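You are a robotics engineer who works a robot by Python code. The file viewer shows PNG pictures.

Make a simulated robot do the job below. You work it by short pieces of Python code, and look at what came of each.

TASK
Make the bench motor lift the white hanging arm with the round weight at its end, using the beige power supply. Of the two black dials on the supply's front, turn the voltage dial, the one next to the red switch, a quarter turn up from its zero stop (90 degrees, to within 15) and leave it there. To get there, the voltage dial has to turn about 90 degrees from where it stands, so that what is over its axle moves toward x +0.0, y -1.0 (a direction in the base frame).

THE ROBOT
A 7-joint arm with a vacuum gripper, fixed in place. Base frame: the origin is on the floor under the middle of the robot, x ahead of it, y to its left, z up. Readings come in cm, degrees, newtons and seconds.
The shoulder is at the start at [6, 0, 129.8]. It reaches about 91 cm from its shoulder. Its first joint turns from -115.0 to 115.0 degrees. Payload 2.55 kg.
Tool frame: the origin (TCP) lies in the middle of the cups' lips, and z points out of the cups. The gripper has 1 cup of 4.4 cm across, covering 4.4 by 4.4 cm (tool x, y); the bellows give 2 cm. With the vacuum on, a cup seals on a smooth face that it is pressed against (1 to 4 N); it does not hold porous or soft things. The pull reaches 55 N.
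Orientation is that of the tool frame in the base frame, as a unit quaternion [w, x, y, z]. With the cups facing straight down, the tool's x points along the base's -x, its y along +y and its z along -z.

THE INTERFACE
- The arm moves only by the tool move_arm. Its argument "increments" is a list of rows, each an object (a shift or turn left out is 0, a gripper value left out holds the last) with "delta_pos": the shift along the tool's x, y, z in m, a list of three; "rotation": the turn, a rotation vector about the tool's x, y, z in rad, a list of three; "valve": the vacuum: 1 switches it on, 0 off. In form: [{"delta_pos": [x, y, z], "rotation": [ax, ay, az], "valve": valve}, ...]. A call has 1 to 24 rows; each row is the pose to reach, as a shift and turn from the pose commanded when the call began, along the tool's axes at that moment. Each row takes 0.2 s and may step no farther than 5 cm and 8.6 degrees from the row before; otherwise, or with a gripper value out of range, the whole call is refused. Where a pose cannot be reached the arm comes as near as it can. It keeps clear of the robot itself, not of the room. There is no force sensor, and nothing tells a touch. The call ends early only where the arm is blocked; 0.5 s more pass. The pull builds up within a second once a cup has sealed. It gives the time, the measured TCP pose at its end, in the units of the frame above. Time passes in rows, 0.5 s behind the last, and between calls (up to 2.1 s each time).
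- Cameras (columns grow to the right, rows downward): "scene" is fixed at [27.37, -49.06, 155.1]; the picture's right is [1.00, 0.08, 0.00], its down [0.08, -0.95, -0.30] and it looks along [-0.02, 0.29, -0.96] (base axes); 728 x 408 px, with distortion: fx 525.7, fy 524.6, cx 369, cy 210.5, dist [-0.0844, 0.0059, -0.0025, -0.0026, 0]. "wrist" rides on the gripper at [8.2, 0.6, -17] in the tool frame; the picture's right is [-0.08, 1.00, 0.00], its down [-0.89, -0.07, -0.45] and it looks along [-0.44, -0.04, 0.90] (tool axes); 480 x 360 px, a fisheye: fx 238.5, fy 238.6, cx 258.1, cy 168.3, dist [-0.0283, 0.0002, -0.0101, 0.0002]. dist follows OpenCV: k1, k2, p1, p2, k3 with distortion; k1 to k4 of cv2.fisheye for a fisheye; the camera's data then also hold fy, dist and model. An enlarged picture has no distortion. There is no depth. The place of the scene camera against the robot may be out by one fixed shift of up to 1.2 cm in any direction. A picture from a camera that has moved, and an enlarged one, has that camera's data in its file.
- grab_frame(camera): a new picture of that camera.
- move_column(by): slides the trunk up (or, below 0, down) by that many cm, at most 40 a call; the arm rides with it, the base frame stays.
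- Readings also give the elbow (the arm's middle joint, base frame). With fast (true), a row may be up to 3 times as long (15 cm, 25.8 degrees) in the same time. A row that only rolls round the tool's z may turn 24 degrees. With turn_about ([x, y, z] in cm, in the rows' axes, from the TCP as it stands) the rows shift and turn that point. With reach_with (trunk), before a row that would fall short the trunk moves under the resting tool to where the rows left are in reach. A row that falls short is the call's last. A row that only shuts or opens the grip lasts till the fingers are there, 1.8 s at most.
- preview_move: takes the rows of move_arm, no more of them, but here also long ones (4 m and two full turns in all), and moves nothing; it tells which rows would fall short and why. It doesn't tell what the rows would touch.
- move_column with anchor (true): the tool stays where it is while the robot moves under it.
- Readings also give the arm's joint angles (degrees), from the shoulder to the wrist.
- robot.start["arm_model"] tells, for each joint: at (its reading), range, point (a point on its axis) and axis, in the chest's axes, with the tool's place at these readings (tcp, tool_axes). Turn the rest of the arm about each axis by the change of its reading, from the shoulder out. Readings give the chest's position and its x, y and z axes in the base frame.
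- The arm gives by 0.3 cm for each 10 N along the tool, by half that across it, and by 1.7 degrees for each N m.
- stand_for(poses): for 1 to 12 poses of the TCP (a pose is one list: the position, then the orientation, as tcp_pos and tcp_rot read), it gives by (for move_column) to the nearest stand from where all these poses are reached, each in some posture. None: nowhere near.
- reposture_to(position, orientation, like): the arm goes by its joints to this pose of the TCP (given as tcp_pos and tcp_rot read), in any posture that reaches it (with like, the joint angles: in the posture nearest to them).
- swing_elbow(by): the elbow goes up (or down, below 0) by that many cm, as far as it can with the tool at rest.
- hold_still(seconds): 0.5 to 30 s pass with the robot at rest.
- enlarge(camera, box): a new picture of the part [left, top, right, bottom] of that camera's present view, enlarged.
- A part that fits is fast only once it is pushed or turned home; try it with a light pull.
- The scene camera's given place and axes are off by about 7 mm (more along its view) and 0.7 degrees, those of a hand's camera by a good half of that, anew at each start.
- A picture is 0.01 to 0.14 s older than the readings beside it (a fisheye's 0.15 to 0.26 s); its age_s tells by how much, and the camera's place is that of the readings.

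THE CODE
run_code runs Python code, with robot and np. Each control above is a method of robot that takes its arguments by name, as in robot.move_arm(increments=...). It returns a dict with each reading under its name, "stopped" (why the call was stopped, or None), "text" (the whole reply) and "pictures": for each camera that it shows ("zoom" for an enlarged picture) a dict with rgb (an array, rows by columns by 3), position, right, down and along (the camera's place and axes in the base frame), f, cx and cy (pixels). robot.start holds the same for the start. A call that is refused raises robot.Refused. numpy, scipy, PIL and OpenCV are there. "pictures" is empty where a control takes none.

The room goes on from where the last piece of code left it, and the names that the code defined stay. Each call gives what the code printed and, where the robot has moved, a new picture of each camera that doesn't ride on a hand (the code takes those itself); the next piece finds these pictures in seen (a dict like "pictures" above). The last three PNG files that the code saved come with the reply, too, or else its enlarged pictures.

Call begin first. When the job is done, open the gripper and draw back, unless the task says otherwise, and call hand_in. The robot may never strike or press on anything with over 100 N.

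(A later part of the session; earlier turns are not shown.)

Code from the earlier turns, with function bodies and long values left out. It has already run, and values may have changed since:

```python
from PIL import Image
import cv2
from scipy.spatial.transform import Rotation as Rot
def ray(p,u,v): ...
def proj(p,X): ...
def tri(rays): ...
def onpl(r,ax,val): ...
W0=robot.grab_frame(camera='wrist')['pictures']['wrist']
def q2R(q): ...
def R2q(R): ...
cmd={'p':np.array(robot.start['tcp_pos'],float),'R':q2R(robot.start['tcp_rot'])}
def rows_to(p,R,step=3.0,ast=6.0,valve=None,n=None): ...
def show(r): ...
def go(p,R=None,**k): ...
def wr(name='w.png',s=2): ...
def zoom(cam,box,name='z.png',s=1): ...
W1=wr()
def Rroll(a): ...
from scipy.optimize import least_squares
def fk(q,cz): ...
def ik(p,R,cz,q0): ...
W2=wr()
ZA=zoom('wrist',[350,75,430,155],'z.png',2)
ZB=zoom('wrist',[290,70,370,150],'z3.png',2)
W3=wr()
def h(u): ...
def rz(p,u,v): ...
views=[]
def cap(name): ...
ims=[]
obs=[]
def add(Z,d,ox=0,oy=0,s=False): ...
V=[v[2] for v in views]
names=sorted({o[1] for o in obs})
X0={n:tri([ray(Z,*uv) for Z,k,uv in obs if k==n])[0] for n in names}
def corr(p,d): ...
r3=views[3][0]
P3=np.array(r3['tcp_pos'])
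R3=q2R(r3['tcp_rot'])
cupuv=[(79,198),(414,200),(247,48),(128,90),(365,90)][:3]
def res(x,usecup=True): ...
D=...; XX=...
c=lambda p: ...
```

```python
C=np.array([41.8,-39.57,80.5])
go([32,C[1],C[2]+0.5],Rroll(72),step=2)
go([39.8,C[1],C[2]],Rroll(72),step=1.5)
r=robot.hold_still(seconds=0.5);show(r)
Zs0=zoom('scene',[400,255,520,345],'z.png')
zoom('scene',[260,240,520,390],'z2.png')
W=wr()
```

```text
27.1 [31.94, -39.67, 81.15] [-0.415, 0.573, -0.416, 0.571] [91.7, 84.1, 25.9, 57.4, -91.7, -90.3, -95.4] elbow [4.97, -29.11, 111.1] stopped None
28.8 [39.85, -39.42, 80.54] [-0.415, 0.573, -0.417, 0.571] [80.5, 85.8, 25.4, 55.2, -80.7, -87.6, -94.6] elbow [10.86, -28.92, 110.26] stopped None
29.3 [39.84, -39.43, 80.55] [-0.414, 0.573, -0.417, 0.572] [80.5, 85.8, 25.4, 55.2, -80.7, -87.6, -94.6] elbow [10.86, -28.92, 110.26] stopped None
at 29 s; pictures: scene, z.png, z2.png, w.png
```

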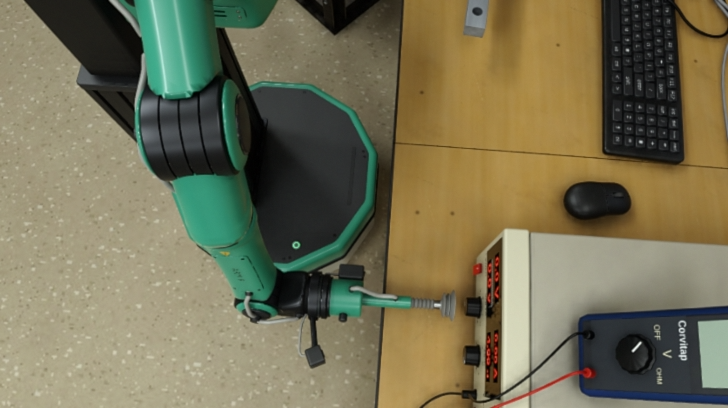

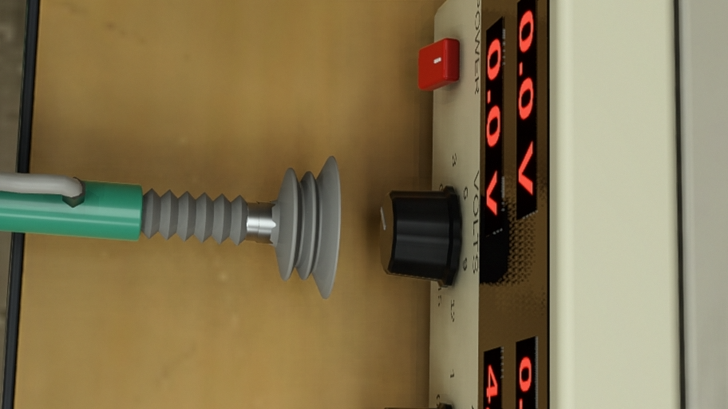

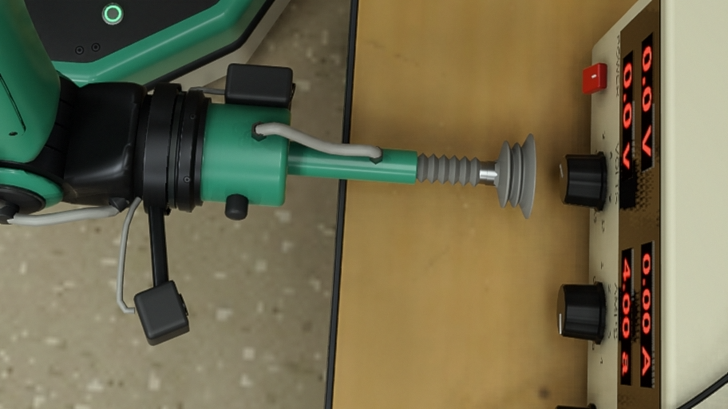

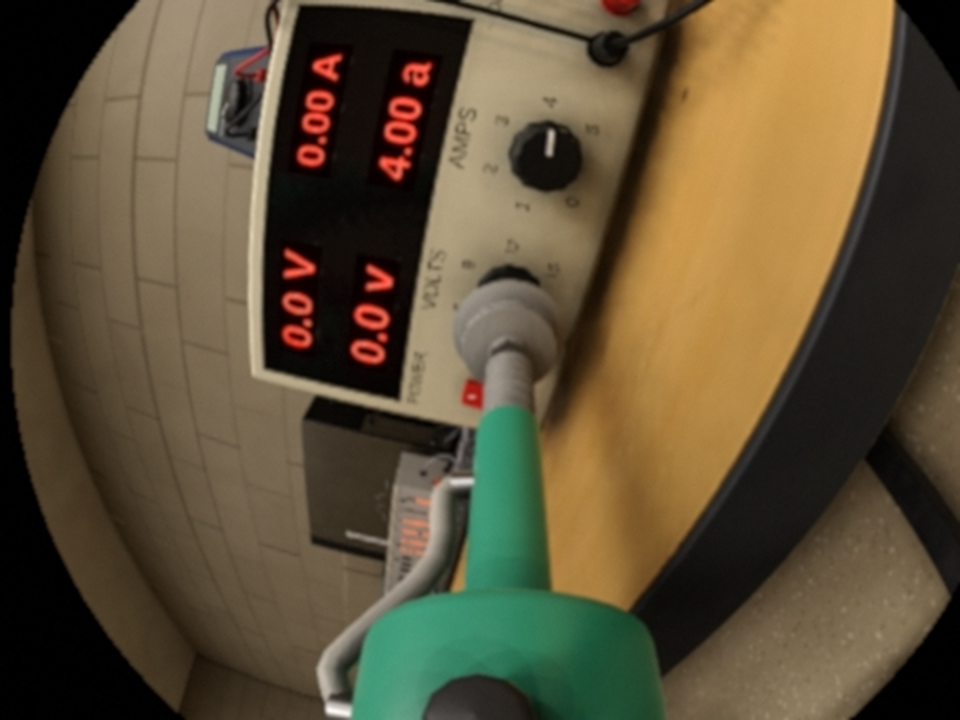

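```python
go([41.3,C[1]-0.05,C[2]],step=0.5)
go([42.2,C[1]-0.05,C[2]],step=0.25)
Zs1=zoom('scene',[400,255,520,345],'z.png')
W=wr()
```

```text
30.6 [41.38, -39.59, 80.58] [-0.415, 0.573, -0.415, 0.572] [78.4, 86.1, 25.0, 54.5, -78.7, -87.0, -94.0] elbow [11.92, -28.21, 110.17] stopped None
32.3 [42.29, -39.49, 80.48] [-0.414, 0.573, -0.416, 0.572] [77.2, 86.4, 24.8, 54.0, -77.6, -86.6, -93.7] elbow [12.29, -28.44, 110.27] stopped None
at 32 s; pictures: scene, z.png, w.png
```

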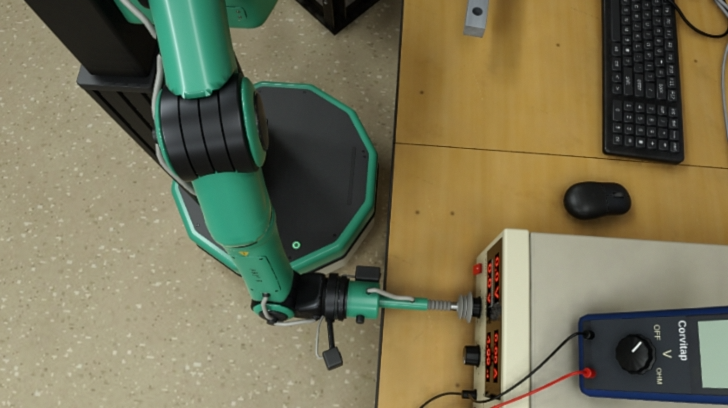

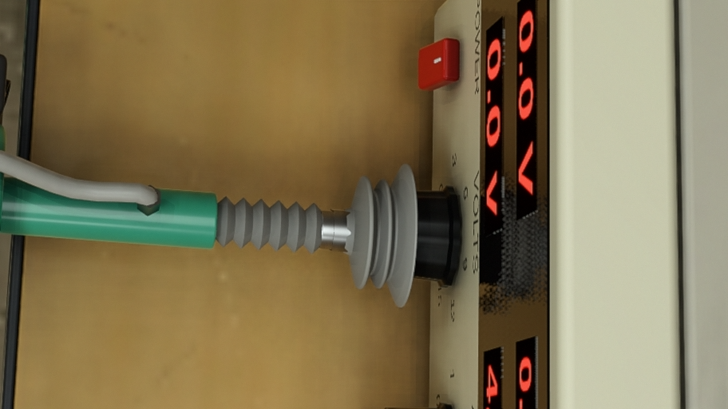

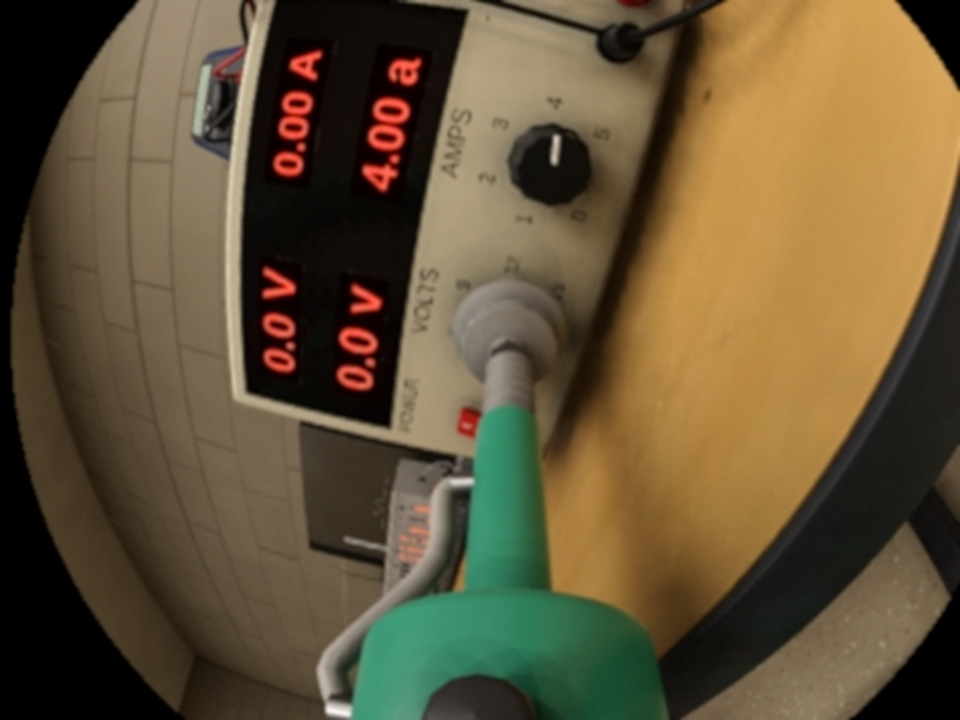

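```python
go([42.6,C[1]-0.08,C[2]],step=0.2)
Zs2=zoom('scene',[400,255,520,345],'z.png')
W=wr()
```

```text
33.3 [42.66, -39.6, 80.51] [-0.415, 0.573, -0.417, 0.57] [76.7, 86.6, 24.6, 53.8, -77.1, -86.4, -93.5] elbow [12.61, -28.11, 110.12] stopped None
at 33 s; pictures: scene, z.png, w.png
```

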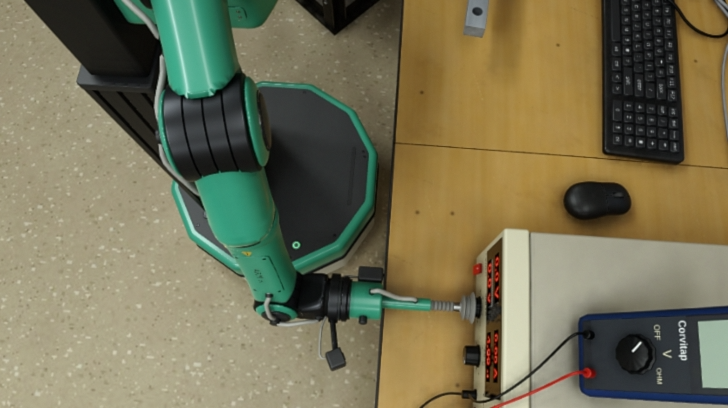

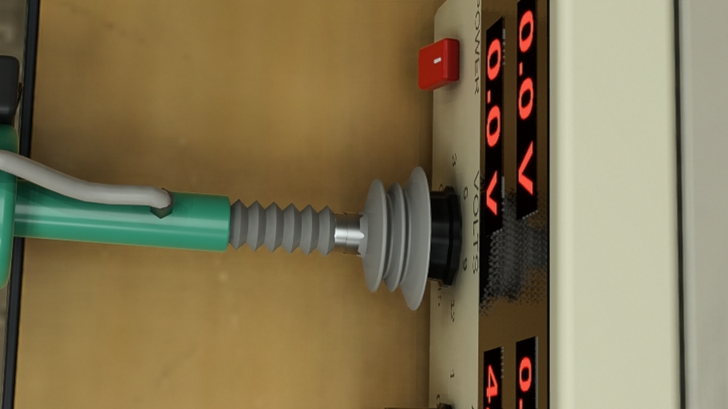

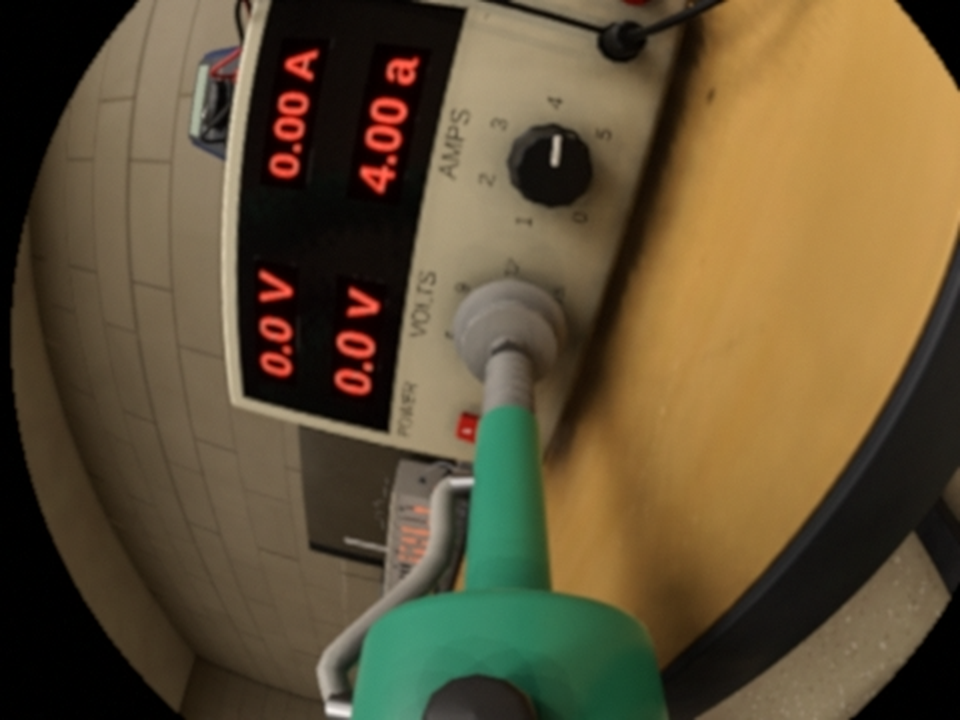

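```python
go([43.0,C[1]-0.08,C[2]],step=0.2)
Zs3=zoom('scene',[400,255,520,345],'z.png')
W=wr()
```

```text
34.0 [43.01, -39.72, 80.53] [-0.415, 0.573, -0.417, 0.57] [76.3, 86.8, 24.4, 53.4, -76.7, -86.2, -93.2] elbow [12.94, -27.81, 110.35] stopped None
at 34 s; pictures: scene, z.png, w.png
```

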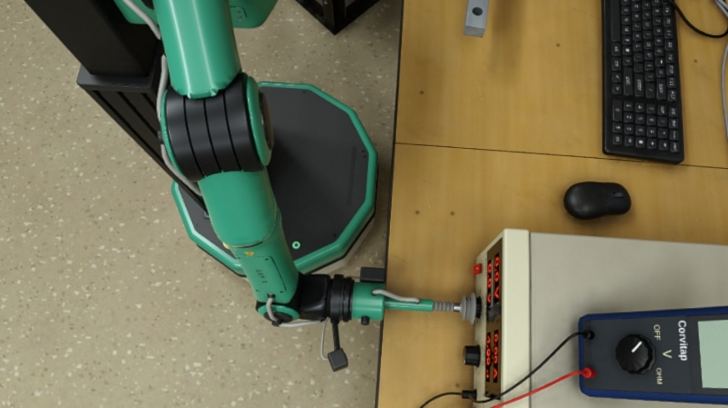

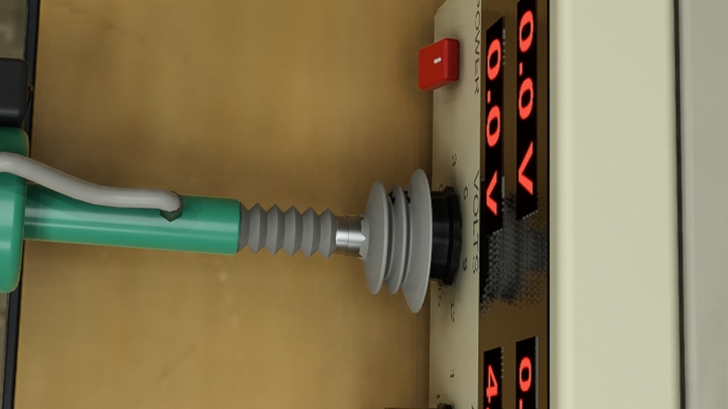

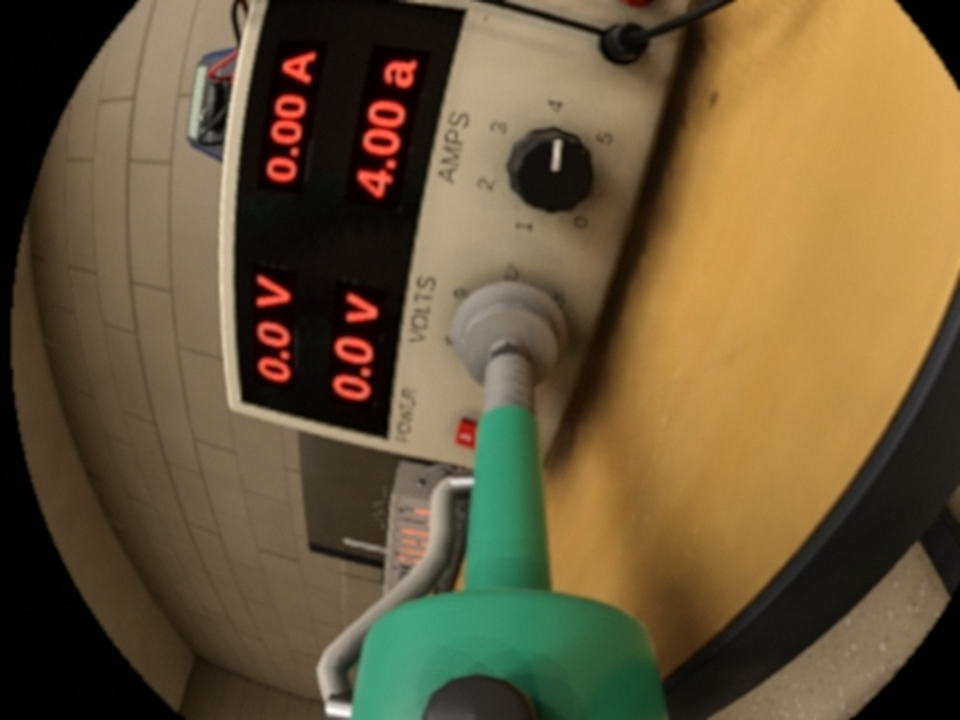

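```python
go([43.4,C[1]-0.02,C[2]],step=0.2)
zoom('scene',[400,255,520,345],'z0.png')
go(cmd['p'],Rroll(90),ast=3)
Zs4=zoom('scene',[400,255,520,345],'z.png')
W=wr()
```

```text
34.8 [43.17, -39.66, 80.43] [-0.415, 0.573, -0.415, 0.572] [75.8, 86.9, 24.5, 53.4, -76.3, -86.1, -93.2] elbow [13.13, -28.3, 110.14] stopped None
36.4 [43.32, -39.47, 80.43] [0.499, -0.501, 0.502, -0.498] [75.8, 87.3, 22.9, 54.9, -76.3, -86.2, -75.4] elbow [13.15, -28.19, 110.58] stopped None
at 36 s; pictures: scene, z0.png, z.png, w.png
```

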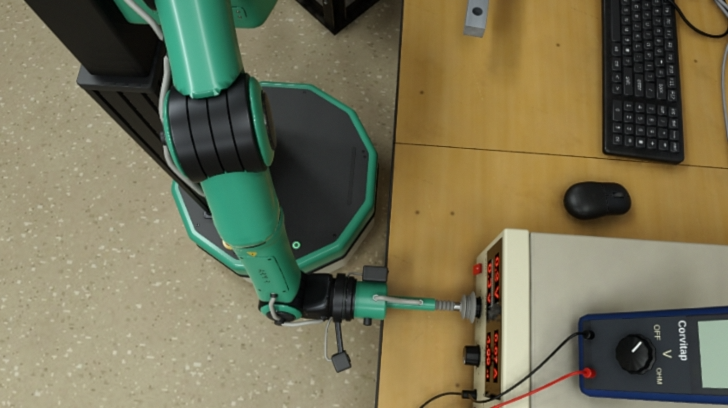

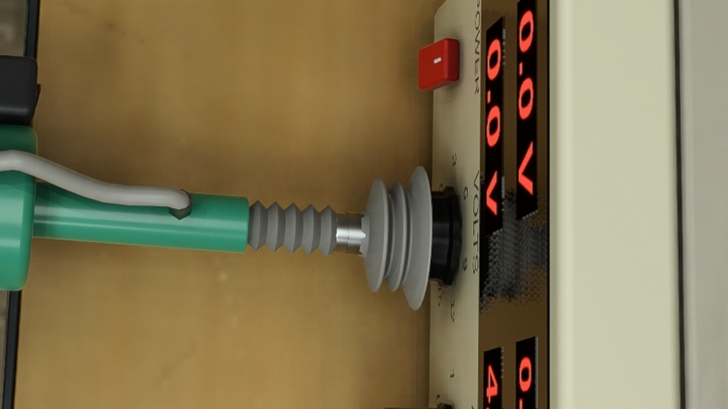

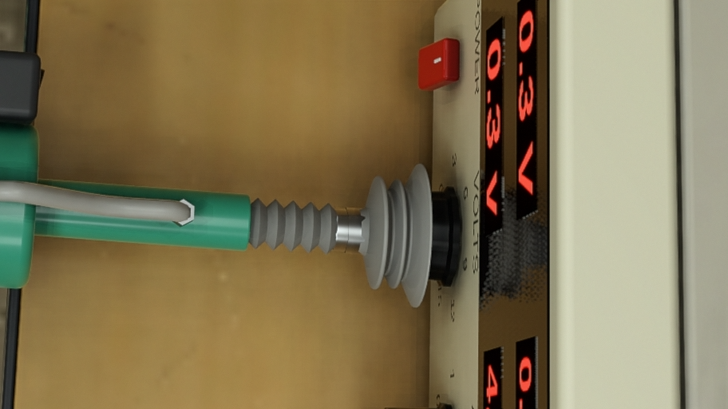

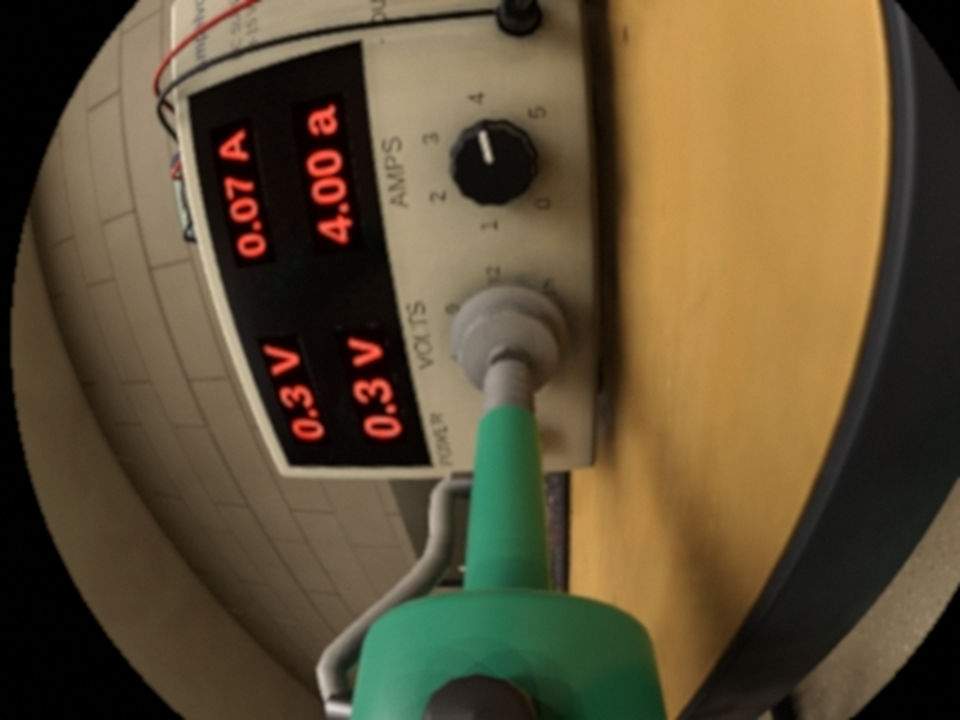

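```python
go([43.8,C[1]-0.05,C[2]+0.03],step=0.2)
go(cmd['p'],Rroll(114),ast=3)
Zs5=zoom('scene',[400,255,520,345],'z.png')
W=wr()
```

```text
37.3 [43.65, -39.62, 80.43] [0.499, -0.501, 0.501, -0.499] [75.2, 87.5, 22.8, 54.6, -75.8, -86.0, -75.2] elbow [13.45, -28.19, 110.01] stopped None
39.3 [43.69, -39.61, 80.58] [0.593, -0.386, 0.592, -0.387] [75.2, 88.4, 20.7, 56.1, -75.8, -86.3, -51.8] elbow [13.65, -28.58, 110.28] stopped None
at 39 s; pictures: scene, z.png, w.png
```

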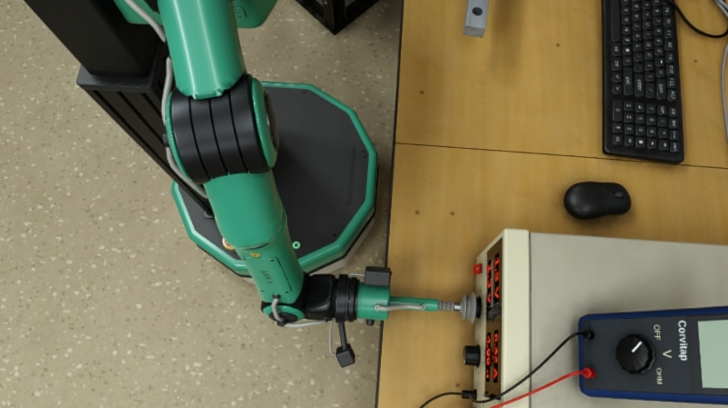

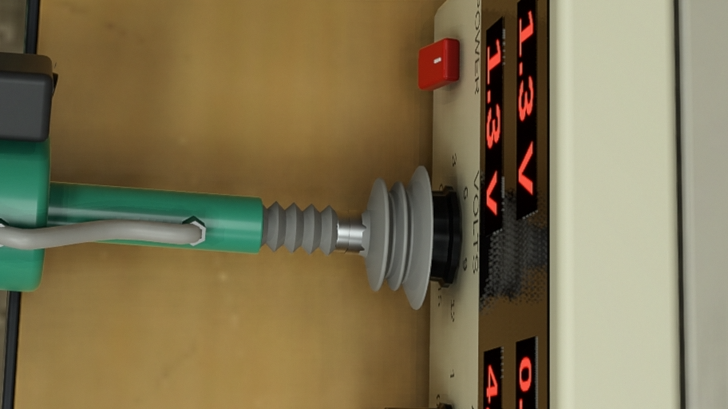

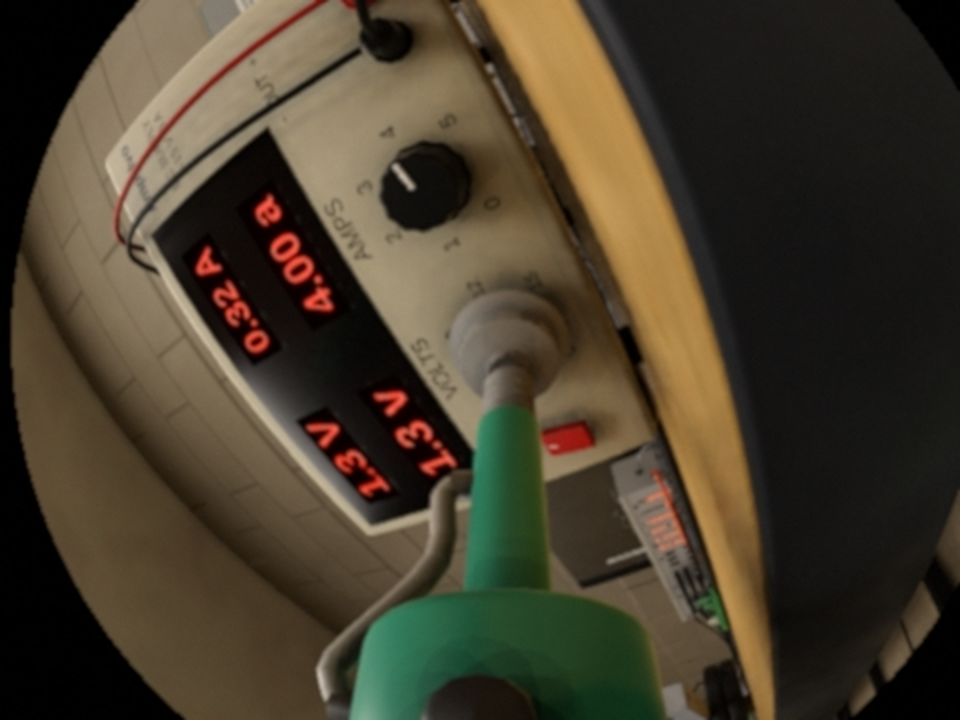

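```python
go([40.5,C[1]-0.05,C[2]],step=0.6)
go([31,C[1],C[2]+1],Rroll(100),step=2)
go([30,-38,88],Rroll(100),step=2)
Zp=cap('z.png')
go([30,-39.6,90],Rroll(270),ast=8)
W4=wr()
```

```text
40.9 [40.39, -39.79, 80.43] [0.593, -0.385, 0.593, -0.387] [79.7, 87.8, 21.6, 56.8, -80.0, -87.6, -52.6] elbow [11.29, -28.95, 110.56] stopped None
42.4 [31.07, -39.37, 81.59] [0.542, -0.453, 0.543, -0.455] [93.2, 83.3, 25.4, 59.3, -92.9, -90.6, -68.0] elbow [4.31, -29.06, 111.68] stopped None
43.7 [29.88, -38.19, 88.04] [0.542, -0.453, 0.544, -0.454] [95.1, 71.0, 26.1, 74.6, -94.8, -90.6, -71.7] elbow [3.13, -29.78, 118.84] stopped None
49.0 [30.0, -39.76, 90.07] [0.499, 0.501, 0.498, 0.501] [94.8, 74.1, 13.3, 83.2, -94.6, -90.9, 99.6] elbow [3.47, -30.61, 120.93] stopped None
at 49 s; pictures: scene, z.png, w.png
```

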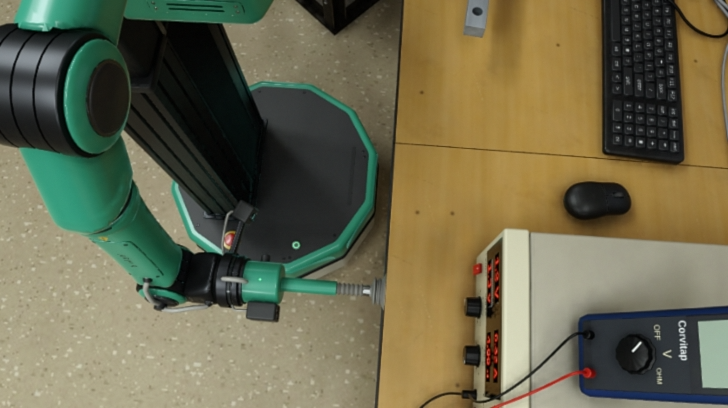

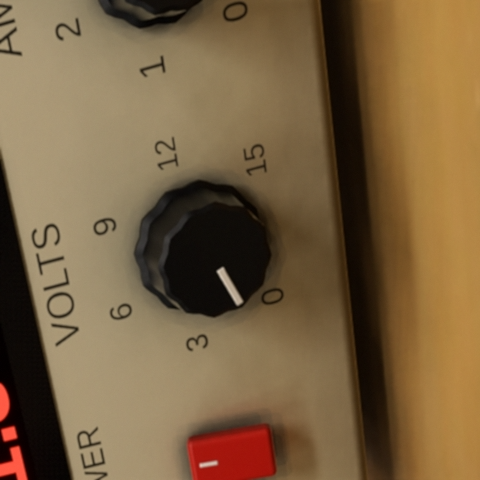

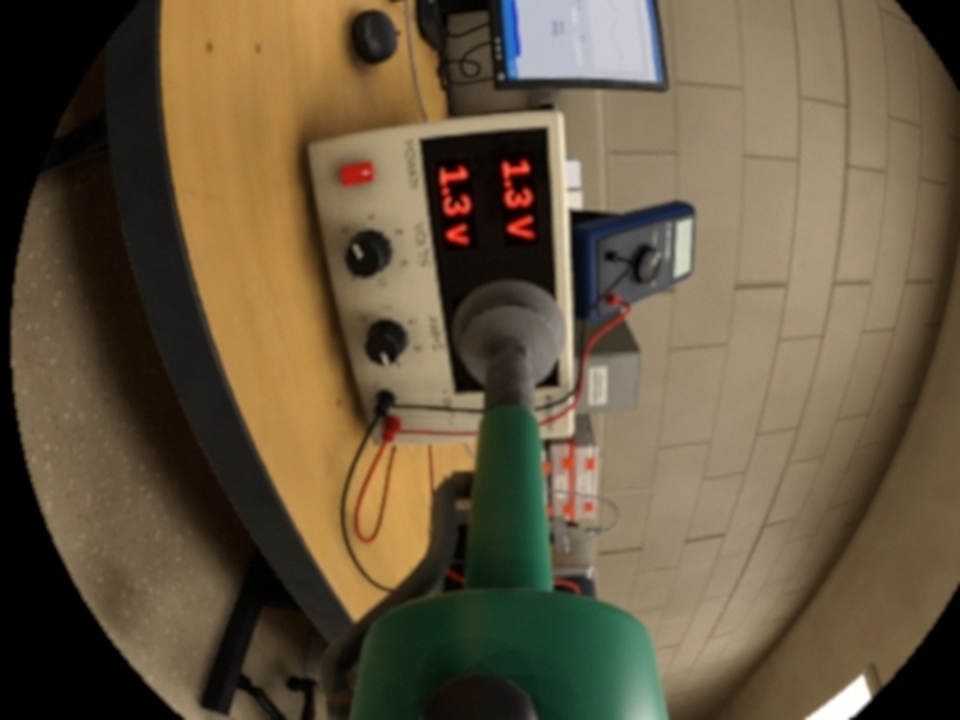

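```python
go([31,-39.6,97],Rroll(140),ast=8)
go([32,-39.6,100],Rroll(20),ast=8)
Rlook=Rot.from_euler('z',-35,degrees=True)*Rroll(20)
plook=np.array([6,-36,100])+27.3*Rlook.apply([0,0,1])
print(plook)
print(robot.preview_move(increments=rows_to(plook,Rlook))['text'])
go(plook,Rlook)
W5=wr()
```

```text
52.8 [30.96, -39.66, 97.15] [0.663, -0.242, 0.665, -0.244] [93.4, 57.6, 24.2, 85.8, -93.3, -90.5, -27.8] elbow [4.28, -29.37, 127.11] stopped None
56.2 [31.87, -39.72, 100.05] [-0.124, 0.696, -0.122, 0.697] [91.9, 45.3, 38.5, 79.7, -91.7, -90.5, -143.5] elbow [5.11, -27.11, 129.35] stopped None
[ 28.36285081 -51.65863671 100.        ]
every row is in reach
58.5 [28.47, -51.6, 100.21] [0.092, 0.629, -0.327, 0.699] [89.8, 39.7, 42.9, 85.8, -55.4, -83.1, -150.6] elbow [6.15, -25.98, 130.74] stopped None
at 59 s; pictures: scene, w.png
```

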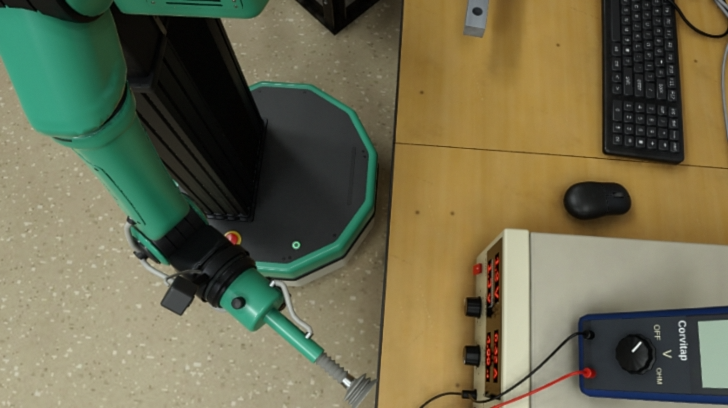

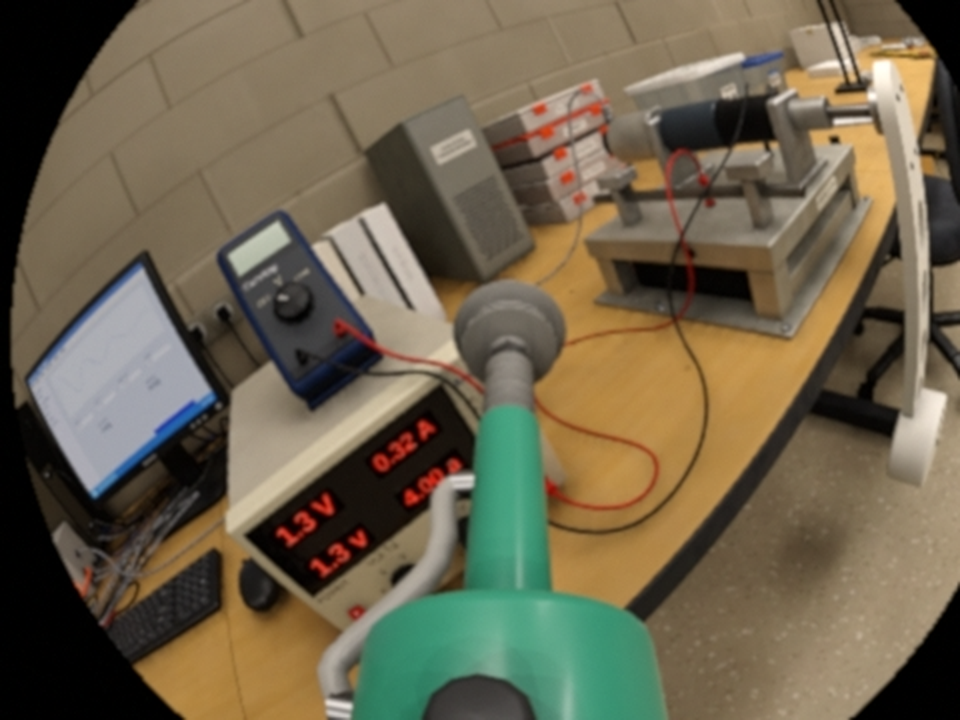

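```python
print('base corner',onpl(rz(c(W5),789,338),2,76.3),onpl(rz(c(W1),165,345),2,76.3),onpl(rz(c(W0),168,436),2,76.3))
print('base far',onpl(rz(c(W5),871,200),2,76.3),onpl(rz(c(W1),50,357),2,76.3))
for x in [18,20,22,24,26]:
    print(x,'piv',onpl(rz(c(W5),880,105),0,x),'w now',onpl(rz(c(W5),917,437),0,x),'w0',onpl(rz(c(W0),170,267),0,x),'w1',onpl(rz(c(W1),180,215),0,x))
print(tri([rz(c(W5),917,437),rz(c(W0),170,267),rz(c(W1),180,215)]))
print(tri([rz(c(W5),805,110),rz(c(W1),28,420)]))
Zr1=zoom('wrist',[380,20,480,250],'z.png',2)
```

```text
base corner [ 35.28 -83.67  76.3 ] [ 34.21 -83.49  76.3 ] [ 33.81 -82.58  76.3 ]
base far [  35.39 -124.81   76.3 ] [  33.82 -122.25   76.3 ]
18 piv [ 18.   -69.67 103.18] w now [ 18.   -80.88  69.36] w0 [ 18.   -96.36  49.37] w1 [ 18.   -81.52  66.86]
20 piv [ 20.   -79.   101.44] w now [ 20.   -94.46  54.82] w0 [  20.   -105.62   39.65] w1 [  20.   -104.73   40.1 ]
22 piv [ 22.   -88.34  99.7 ] w now [  22.   -108.03   40.28] w0 [  22.   -114.87   29.93] w1 [  22.   -127.93   13.34]
24 piv [ 24.   -97.67  97.96] w now [  24.   -121.6    25.73] w0 [  24.   -124.13   20.21] w1 [  24.   -151.14  -13.41]
26 piv [  26.   -107.     96.22] w now [  26.   -135.18   11.19] w0 [  26.   -133.38   10.49] w1 [  26.   -174.35  -40.17]
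(array([  20.17, -102.91,   43.49]), [1.98, 1.1, 0.93])
(array([ 32.93, -96.7 ,  98.34]), [0.38, 0.38])
at 59 s; pictures: z.png
```

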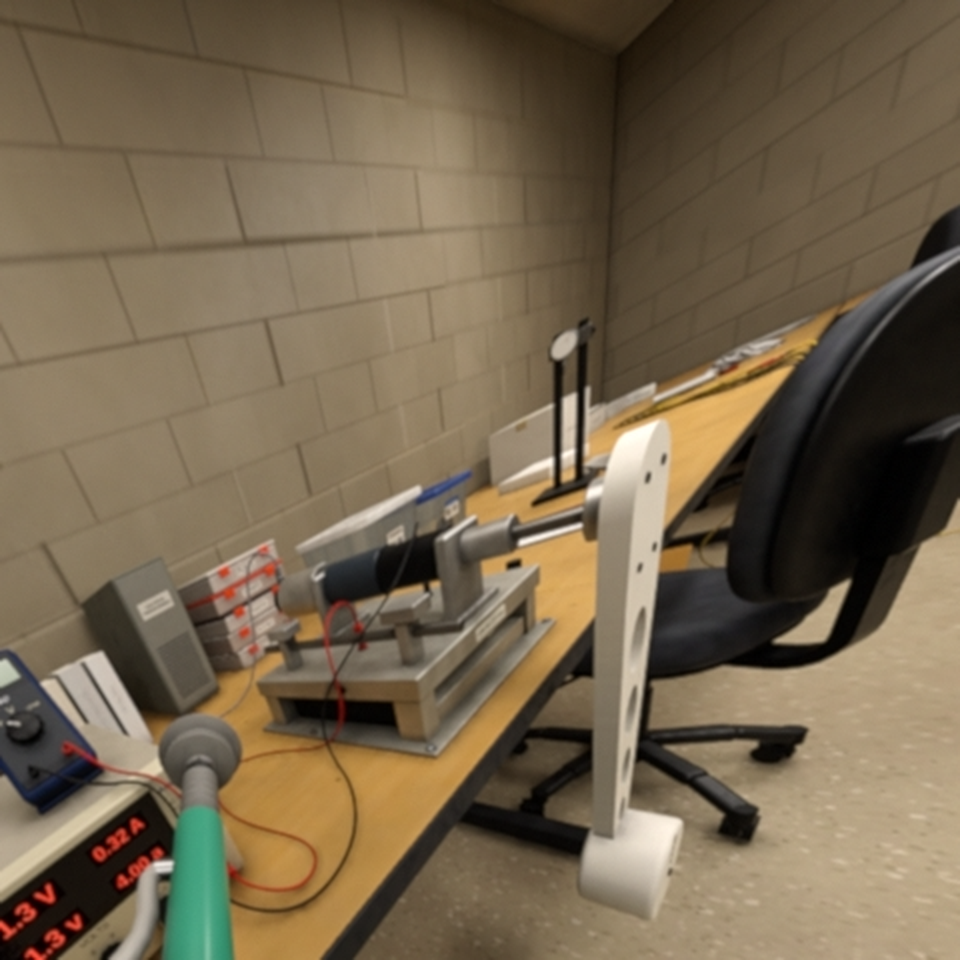

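```python
go([31,-39.6,98],Rroll(70),ast=6)
go([31,C[1],C[2]+1],Rroll(70),step=2.5)
go([39.8,C[1]-0.08,C[2]],Rroll(70),step=1.5)
go([42.4,C[1]-0.05,C[2]],step=0.5)
go([43.95,C[1]-0.05,C[2]+0.03],step=0.25)
zoom('scene',[400,255,520,345],'z0.png')
go(cmd['p'],Rroll(114),ast=3)
Zs5=zoom('scene',[400,255,520,345],'z.png')
W=wr()
```

```text
61.3 [31.06, -39.72, 98.0] [-0.406, 0.579, -0.405, 0.579] [93.1, 51.3, 33.9, 80.0, -93.2, -90.8, -95.2] elbow [4.32, -27.96, 127.82] stopped None
63.2 [30.94, -39.49, 81.25] [-0.406, 0.58, -0.404, 0.58] [93.3, 87.3, 27.9, 50.6, -93.4, -90.9, -95.9] elbow [4.44, -28.34, 111.25] stopped None
65.5 [39.83, -39.54, 80.28] [-0.405, 0.58, -0.406, 0.578] [80.7, 88.7, 25.8, 50.7, -81.1, -87.5, -95.4] elbow [10.55, -28.29, 110.41] stopped None
67.1 [42.41, -39.52, 80.51] [-0.405, 0.58, -0.405, 0.579] [77.0, 88.7, 25.4, 50.1, -77.6, -86.4, -94.7] elbow [12.31, -27.78, 110.3] stopped None
68.8 [43.92, -39.63, 80.62] [-0.405, 0.58, -0.404, 0.579] [75.0, 89.3, 24.9, 49.2, -75.8, -85.7, -94.1] elbow [13.47, -27.49, 109.84] stopped None
72.2 [43.91, -39.58, 80.44] [0.592, -0.385, 0.593, -0.387] [75.0, 90.8, 20.9, 52.6, -75.5, -85.9, -51.0] elbow [13.76, -27.79, 109.96] stopped None
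at 72 s; pictures: scene, z0.png, z.png, w.png
```

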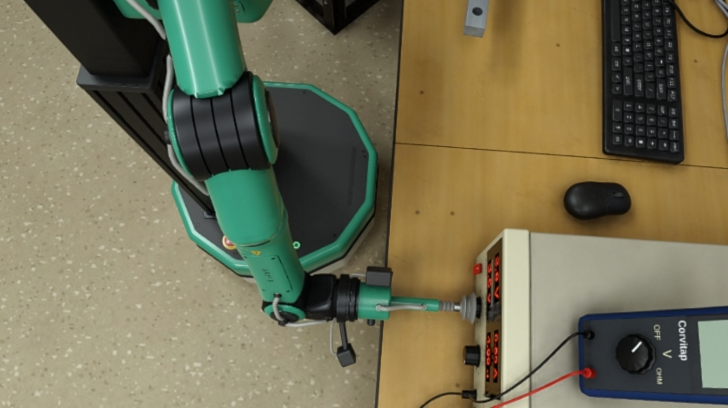

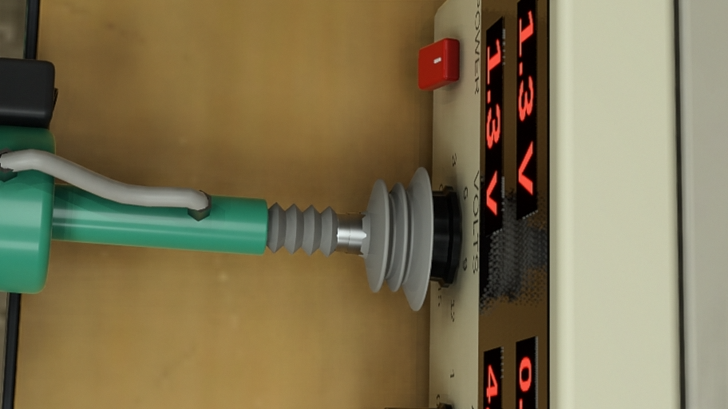

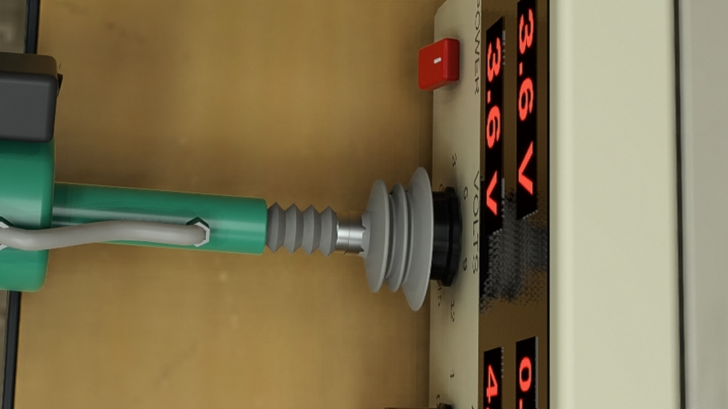

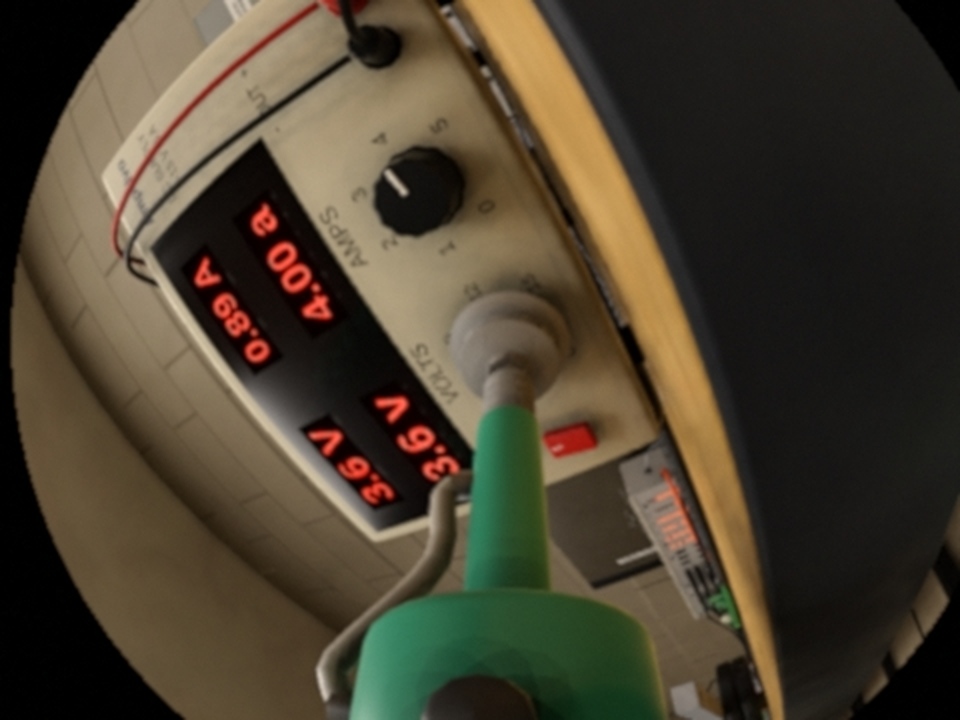

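```python
go([40.3,C[1]-0.05,C[2]],step=0.6)
go(cmd['p'],Rroll(78),ast=6)
go([42.4,C[1]-0.05,C[2]],step=0.5)
go([43.95,C[1]-0.05,C[2]+0.03],step=0.25)
zoom('scene',[400,255,520,345],'z0.png')
go(cmd['p'],Rroll(104),ast=3)
Zs5=zoom('scene',[400,255,520,345],'z.png')
W=wr()
```

```text
74.0 [40.32, -39.69, 80.51] [0.592, -0.385, 0.593, -0.387] [79.8, 89.7, 22.1, 53.9, -80.1, -87.4, -52.1] elbow [11.33, -28.33, 110.5] stopped None
75.8 [40.33, -39.74, 80.51] [-0.445, 0.549, -0.445, 0.55] [79.8, 88.4, 26.3, 50.1, -80.1, -87.4, -87.0] elbow [10.89, -27.81, 110.16] stopped None
77.3 [42.31, -39.53, 80.49] [-0.445, 0.549, -0.446, 0.549] [77.1, 89.0, 25.8, 49.3, -77.5, -86.5, -86.4] elbow [12.74, -27.53, 109.97] stopped None
79.0 [43.95, -39.7, 80.52] [-0.446, 0.548, -0.446, 0.549] [74.9, 89.5, 25.3, 48.5, -75.4, -85.7, -85.7] elbow [13.32, -27.49, 109.82] stopped None
81.2 [43.82, -39.54, 80.45] [0.558, -0.437, 0.556, -0.434] [75.2, 90.3, 22.8, 50.7, -75.9, -85.9, -60.3] elbow [13.36, -27.66, 110.03] stopped None
at 81 s; pictures: scene, z0.png, z.png, w.png
```

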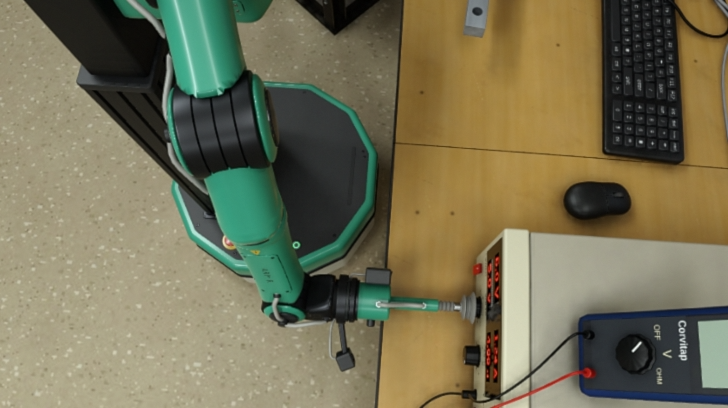

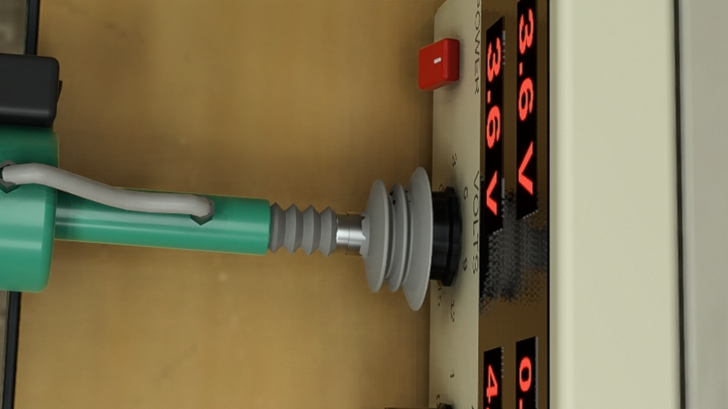

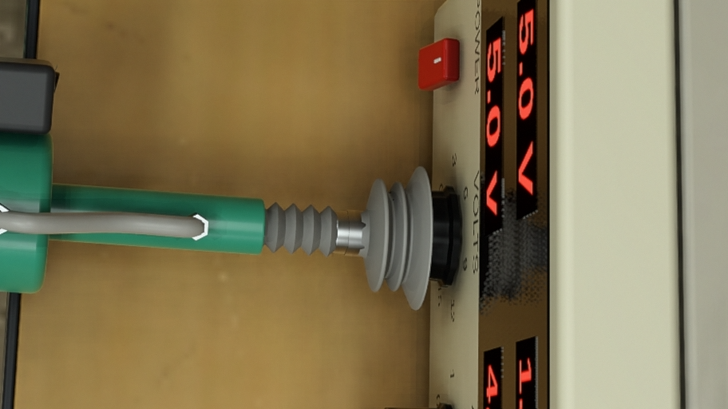

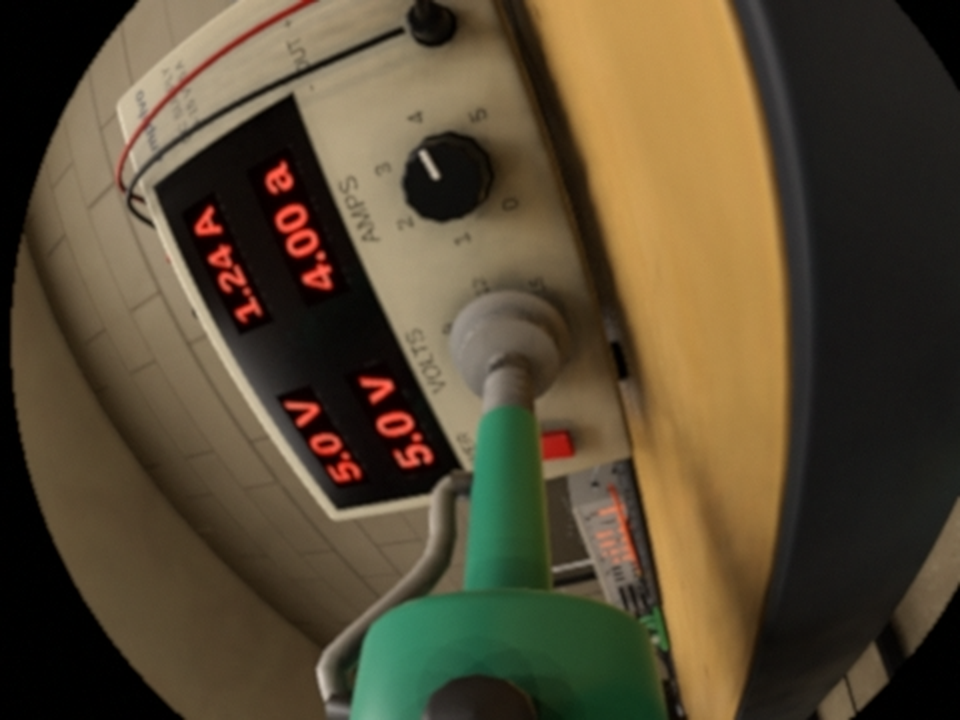

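```python
go([40.3,C[1]-0.05,C[2]],step=0.6)
go([31,C[1],C[2]+1],Rroll(90),step=2)
go([30,-37.5,88],Rroll(90),step=2)
Zf=cap('z.png')
def ptr(Z):
    g=Z['rgb'].astype(int).min(2)
    cu,cv_=proj(c(Z),np.array([41.96,-39.57,80.5]))[0]
    yy,xx=np.mgrid[:g.shape[0],:g.shape[1]]
    m=((g>120)&(np.hypot(xx-cu,yy-cv_)<46)).astype(np.uint8)
    n,l,st,_=cv2.connectedComponentsWithStats(m);k=1+np.argmax(st[1:,4])
    P=[]
    for v,u in zip(*np.where(l==k)):
        o,d=ray(c(Z),u,v);P.append(o+d*(41.96-o[0])/d[0])
    P=np.array(P)[:,1:];mu=P.mean(0);d=np.linalg.svd(P-mu)[2][0]
    if d@(mu-[-39.57,80.5])<0:d=-d
    return np.degrees(np.arctan2(-d[0],d[1]))
print('pointer start, mid, now',ptr(V[0]),ptr(Zp),ptr(Zf))
go([31,-39.6,99],Rroll(20),ast=6)
Rl=Rot.from_euler('z',-15,degrees=True)*Rroll(20)
go(np.array([5,-35,100])+27.3*Rl.apply([0,0,1]),Rl)
W6=wr()
```

```text
83.0 [40.37, -39.63, 80.38] [0.557, -0.436, 0.557, -0.435] [79.9, 89.1, 24.0, 52.0, -80.4, -87.4, -61.4] elbow [11.06, -28.25, 109.94] stopped None
84.6 [30.75, -39.73, 81.59] [-0.5, 0.499, -0.5, 0.501] [93.5, 84.9, 27.7, 53.7, -93.3, -90.9, -76.3] elbow [4.25, -28.59, 111.65] stopped None
86.0 [29.82, -37.62, 88.05] [0.5, -0.499, 0.501, -0.5] [95.3, 67.5, 34.4, 68.9, -95.2, -90.9, -80.7] elbow [3.19, -28.87, 118.85] stopped None
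pointer start, mid, now -134.8280400941178 -110.68133101977207 -44.98163228008859
89.4 [30.84, -39.45, 99.06] [-0.121, 0.697, -0.122, 0.697] [93.5, 46.4, 39.9, 77.5, -93.2, -90.8, -144.1] elbow [4.17, -27.14, 128.54] stopped None
90.9 [31.41, -42.03, 99.99] [-0.032, 0.674, -0.212, 0.707] [91.7, 39.3, 44.5, 86.2, -76.8, -87.8, -150.4] elbow [5.18, -25.97, 130.46] stopped None
at 91 s; pictures: scene, z.png, w.png
```

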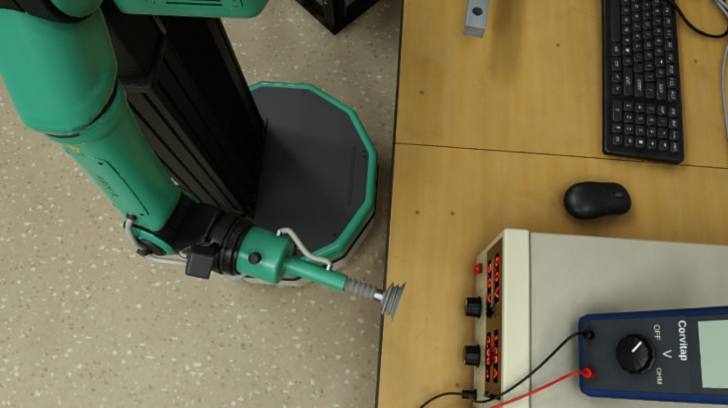

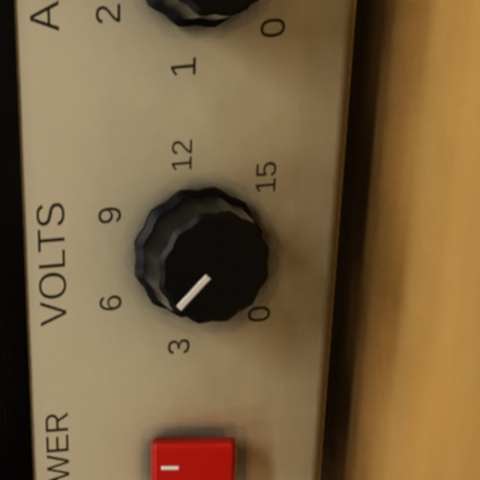

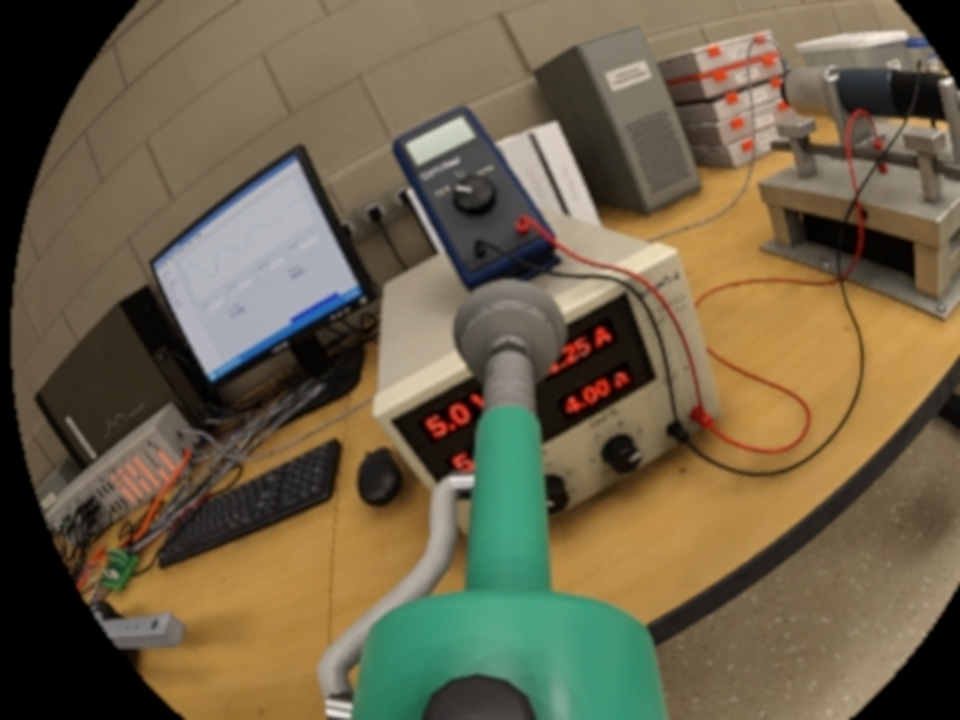

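```python
go(plook,Rlook)
robot.hold_still(seconds=3)
W7=wr()
Zr2=zoom('wrist',[380,20,480,250],'z.png',2)
```

```text
92.1 [28.33, -51.5, 100.2] [0.093, 0.627, -0.326, 0.701] [90.0, 39.3, 44.5, 84.6, -55.6, -83.4, -150.5] elbow [6.07, -25.69, 130.43] stopped None
at 95 s; pictures: scene, w.png, z.png
```

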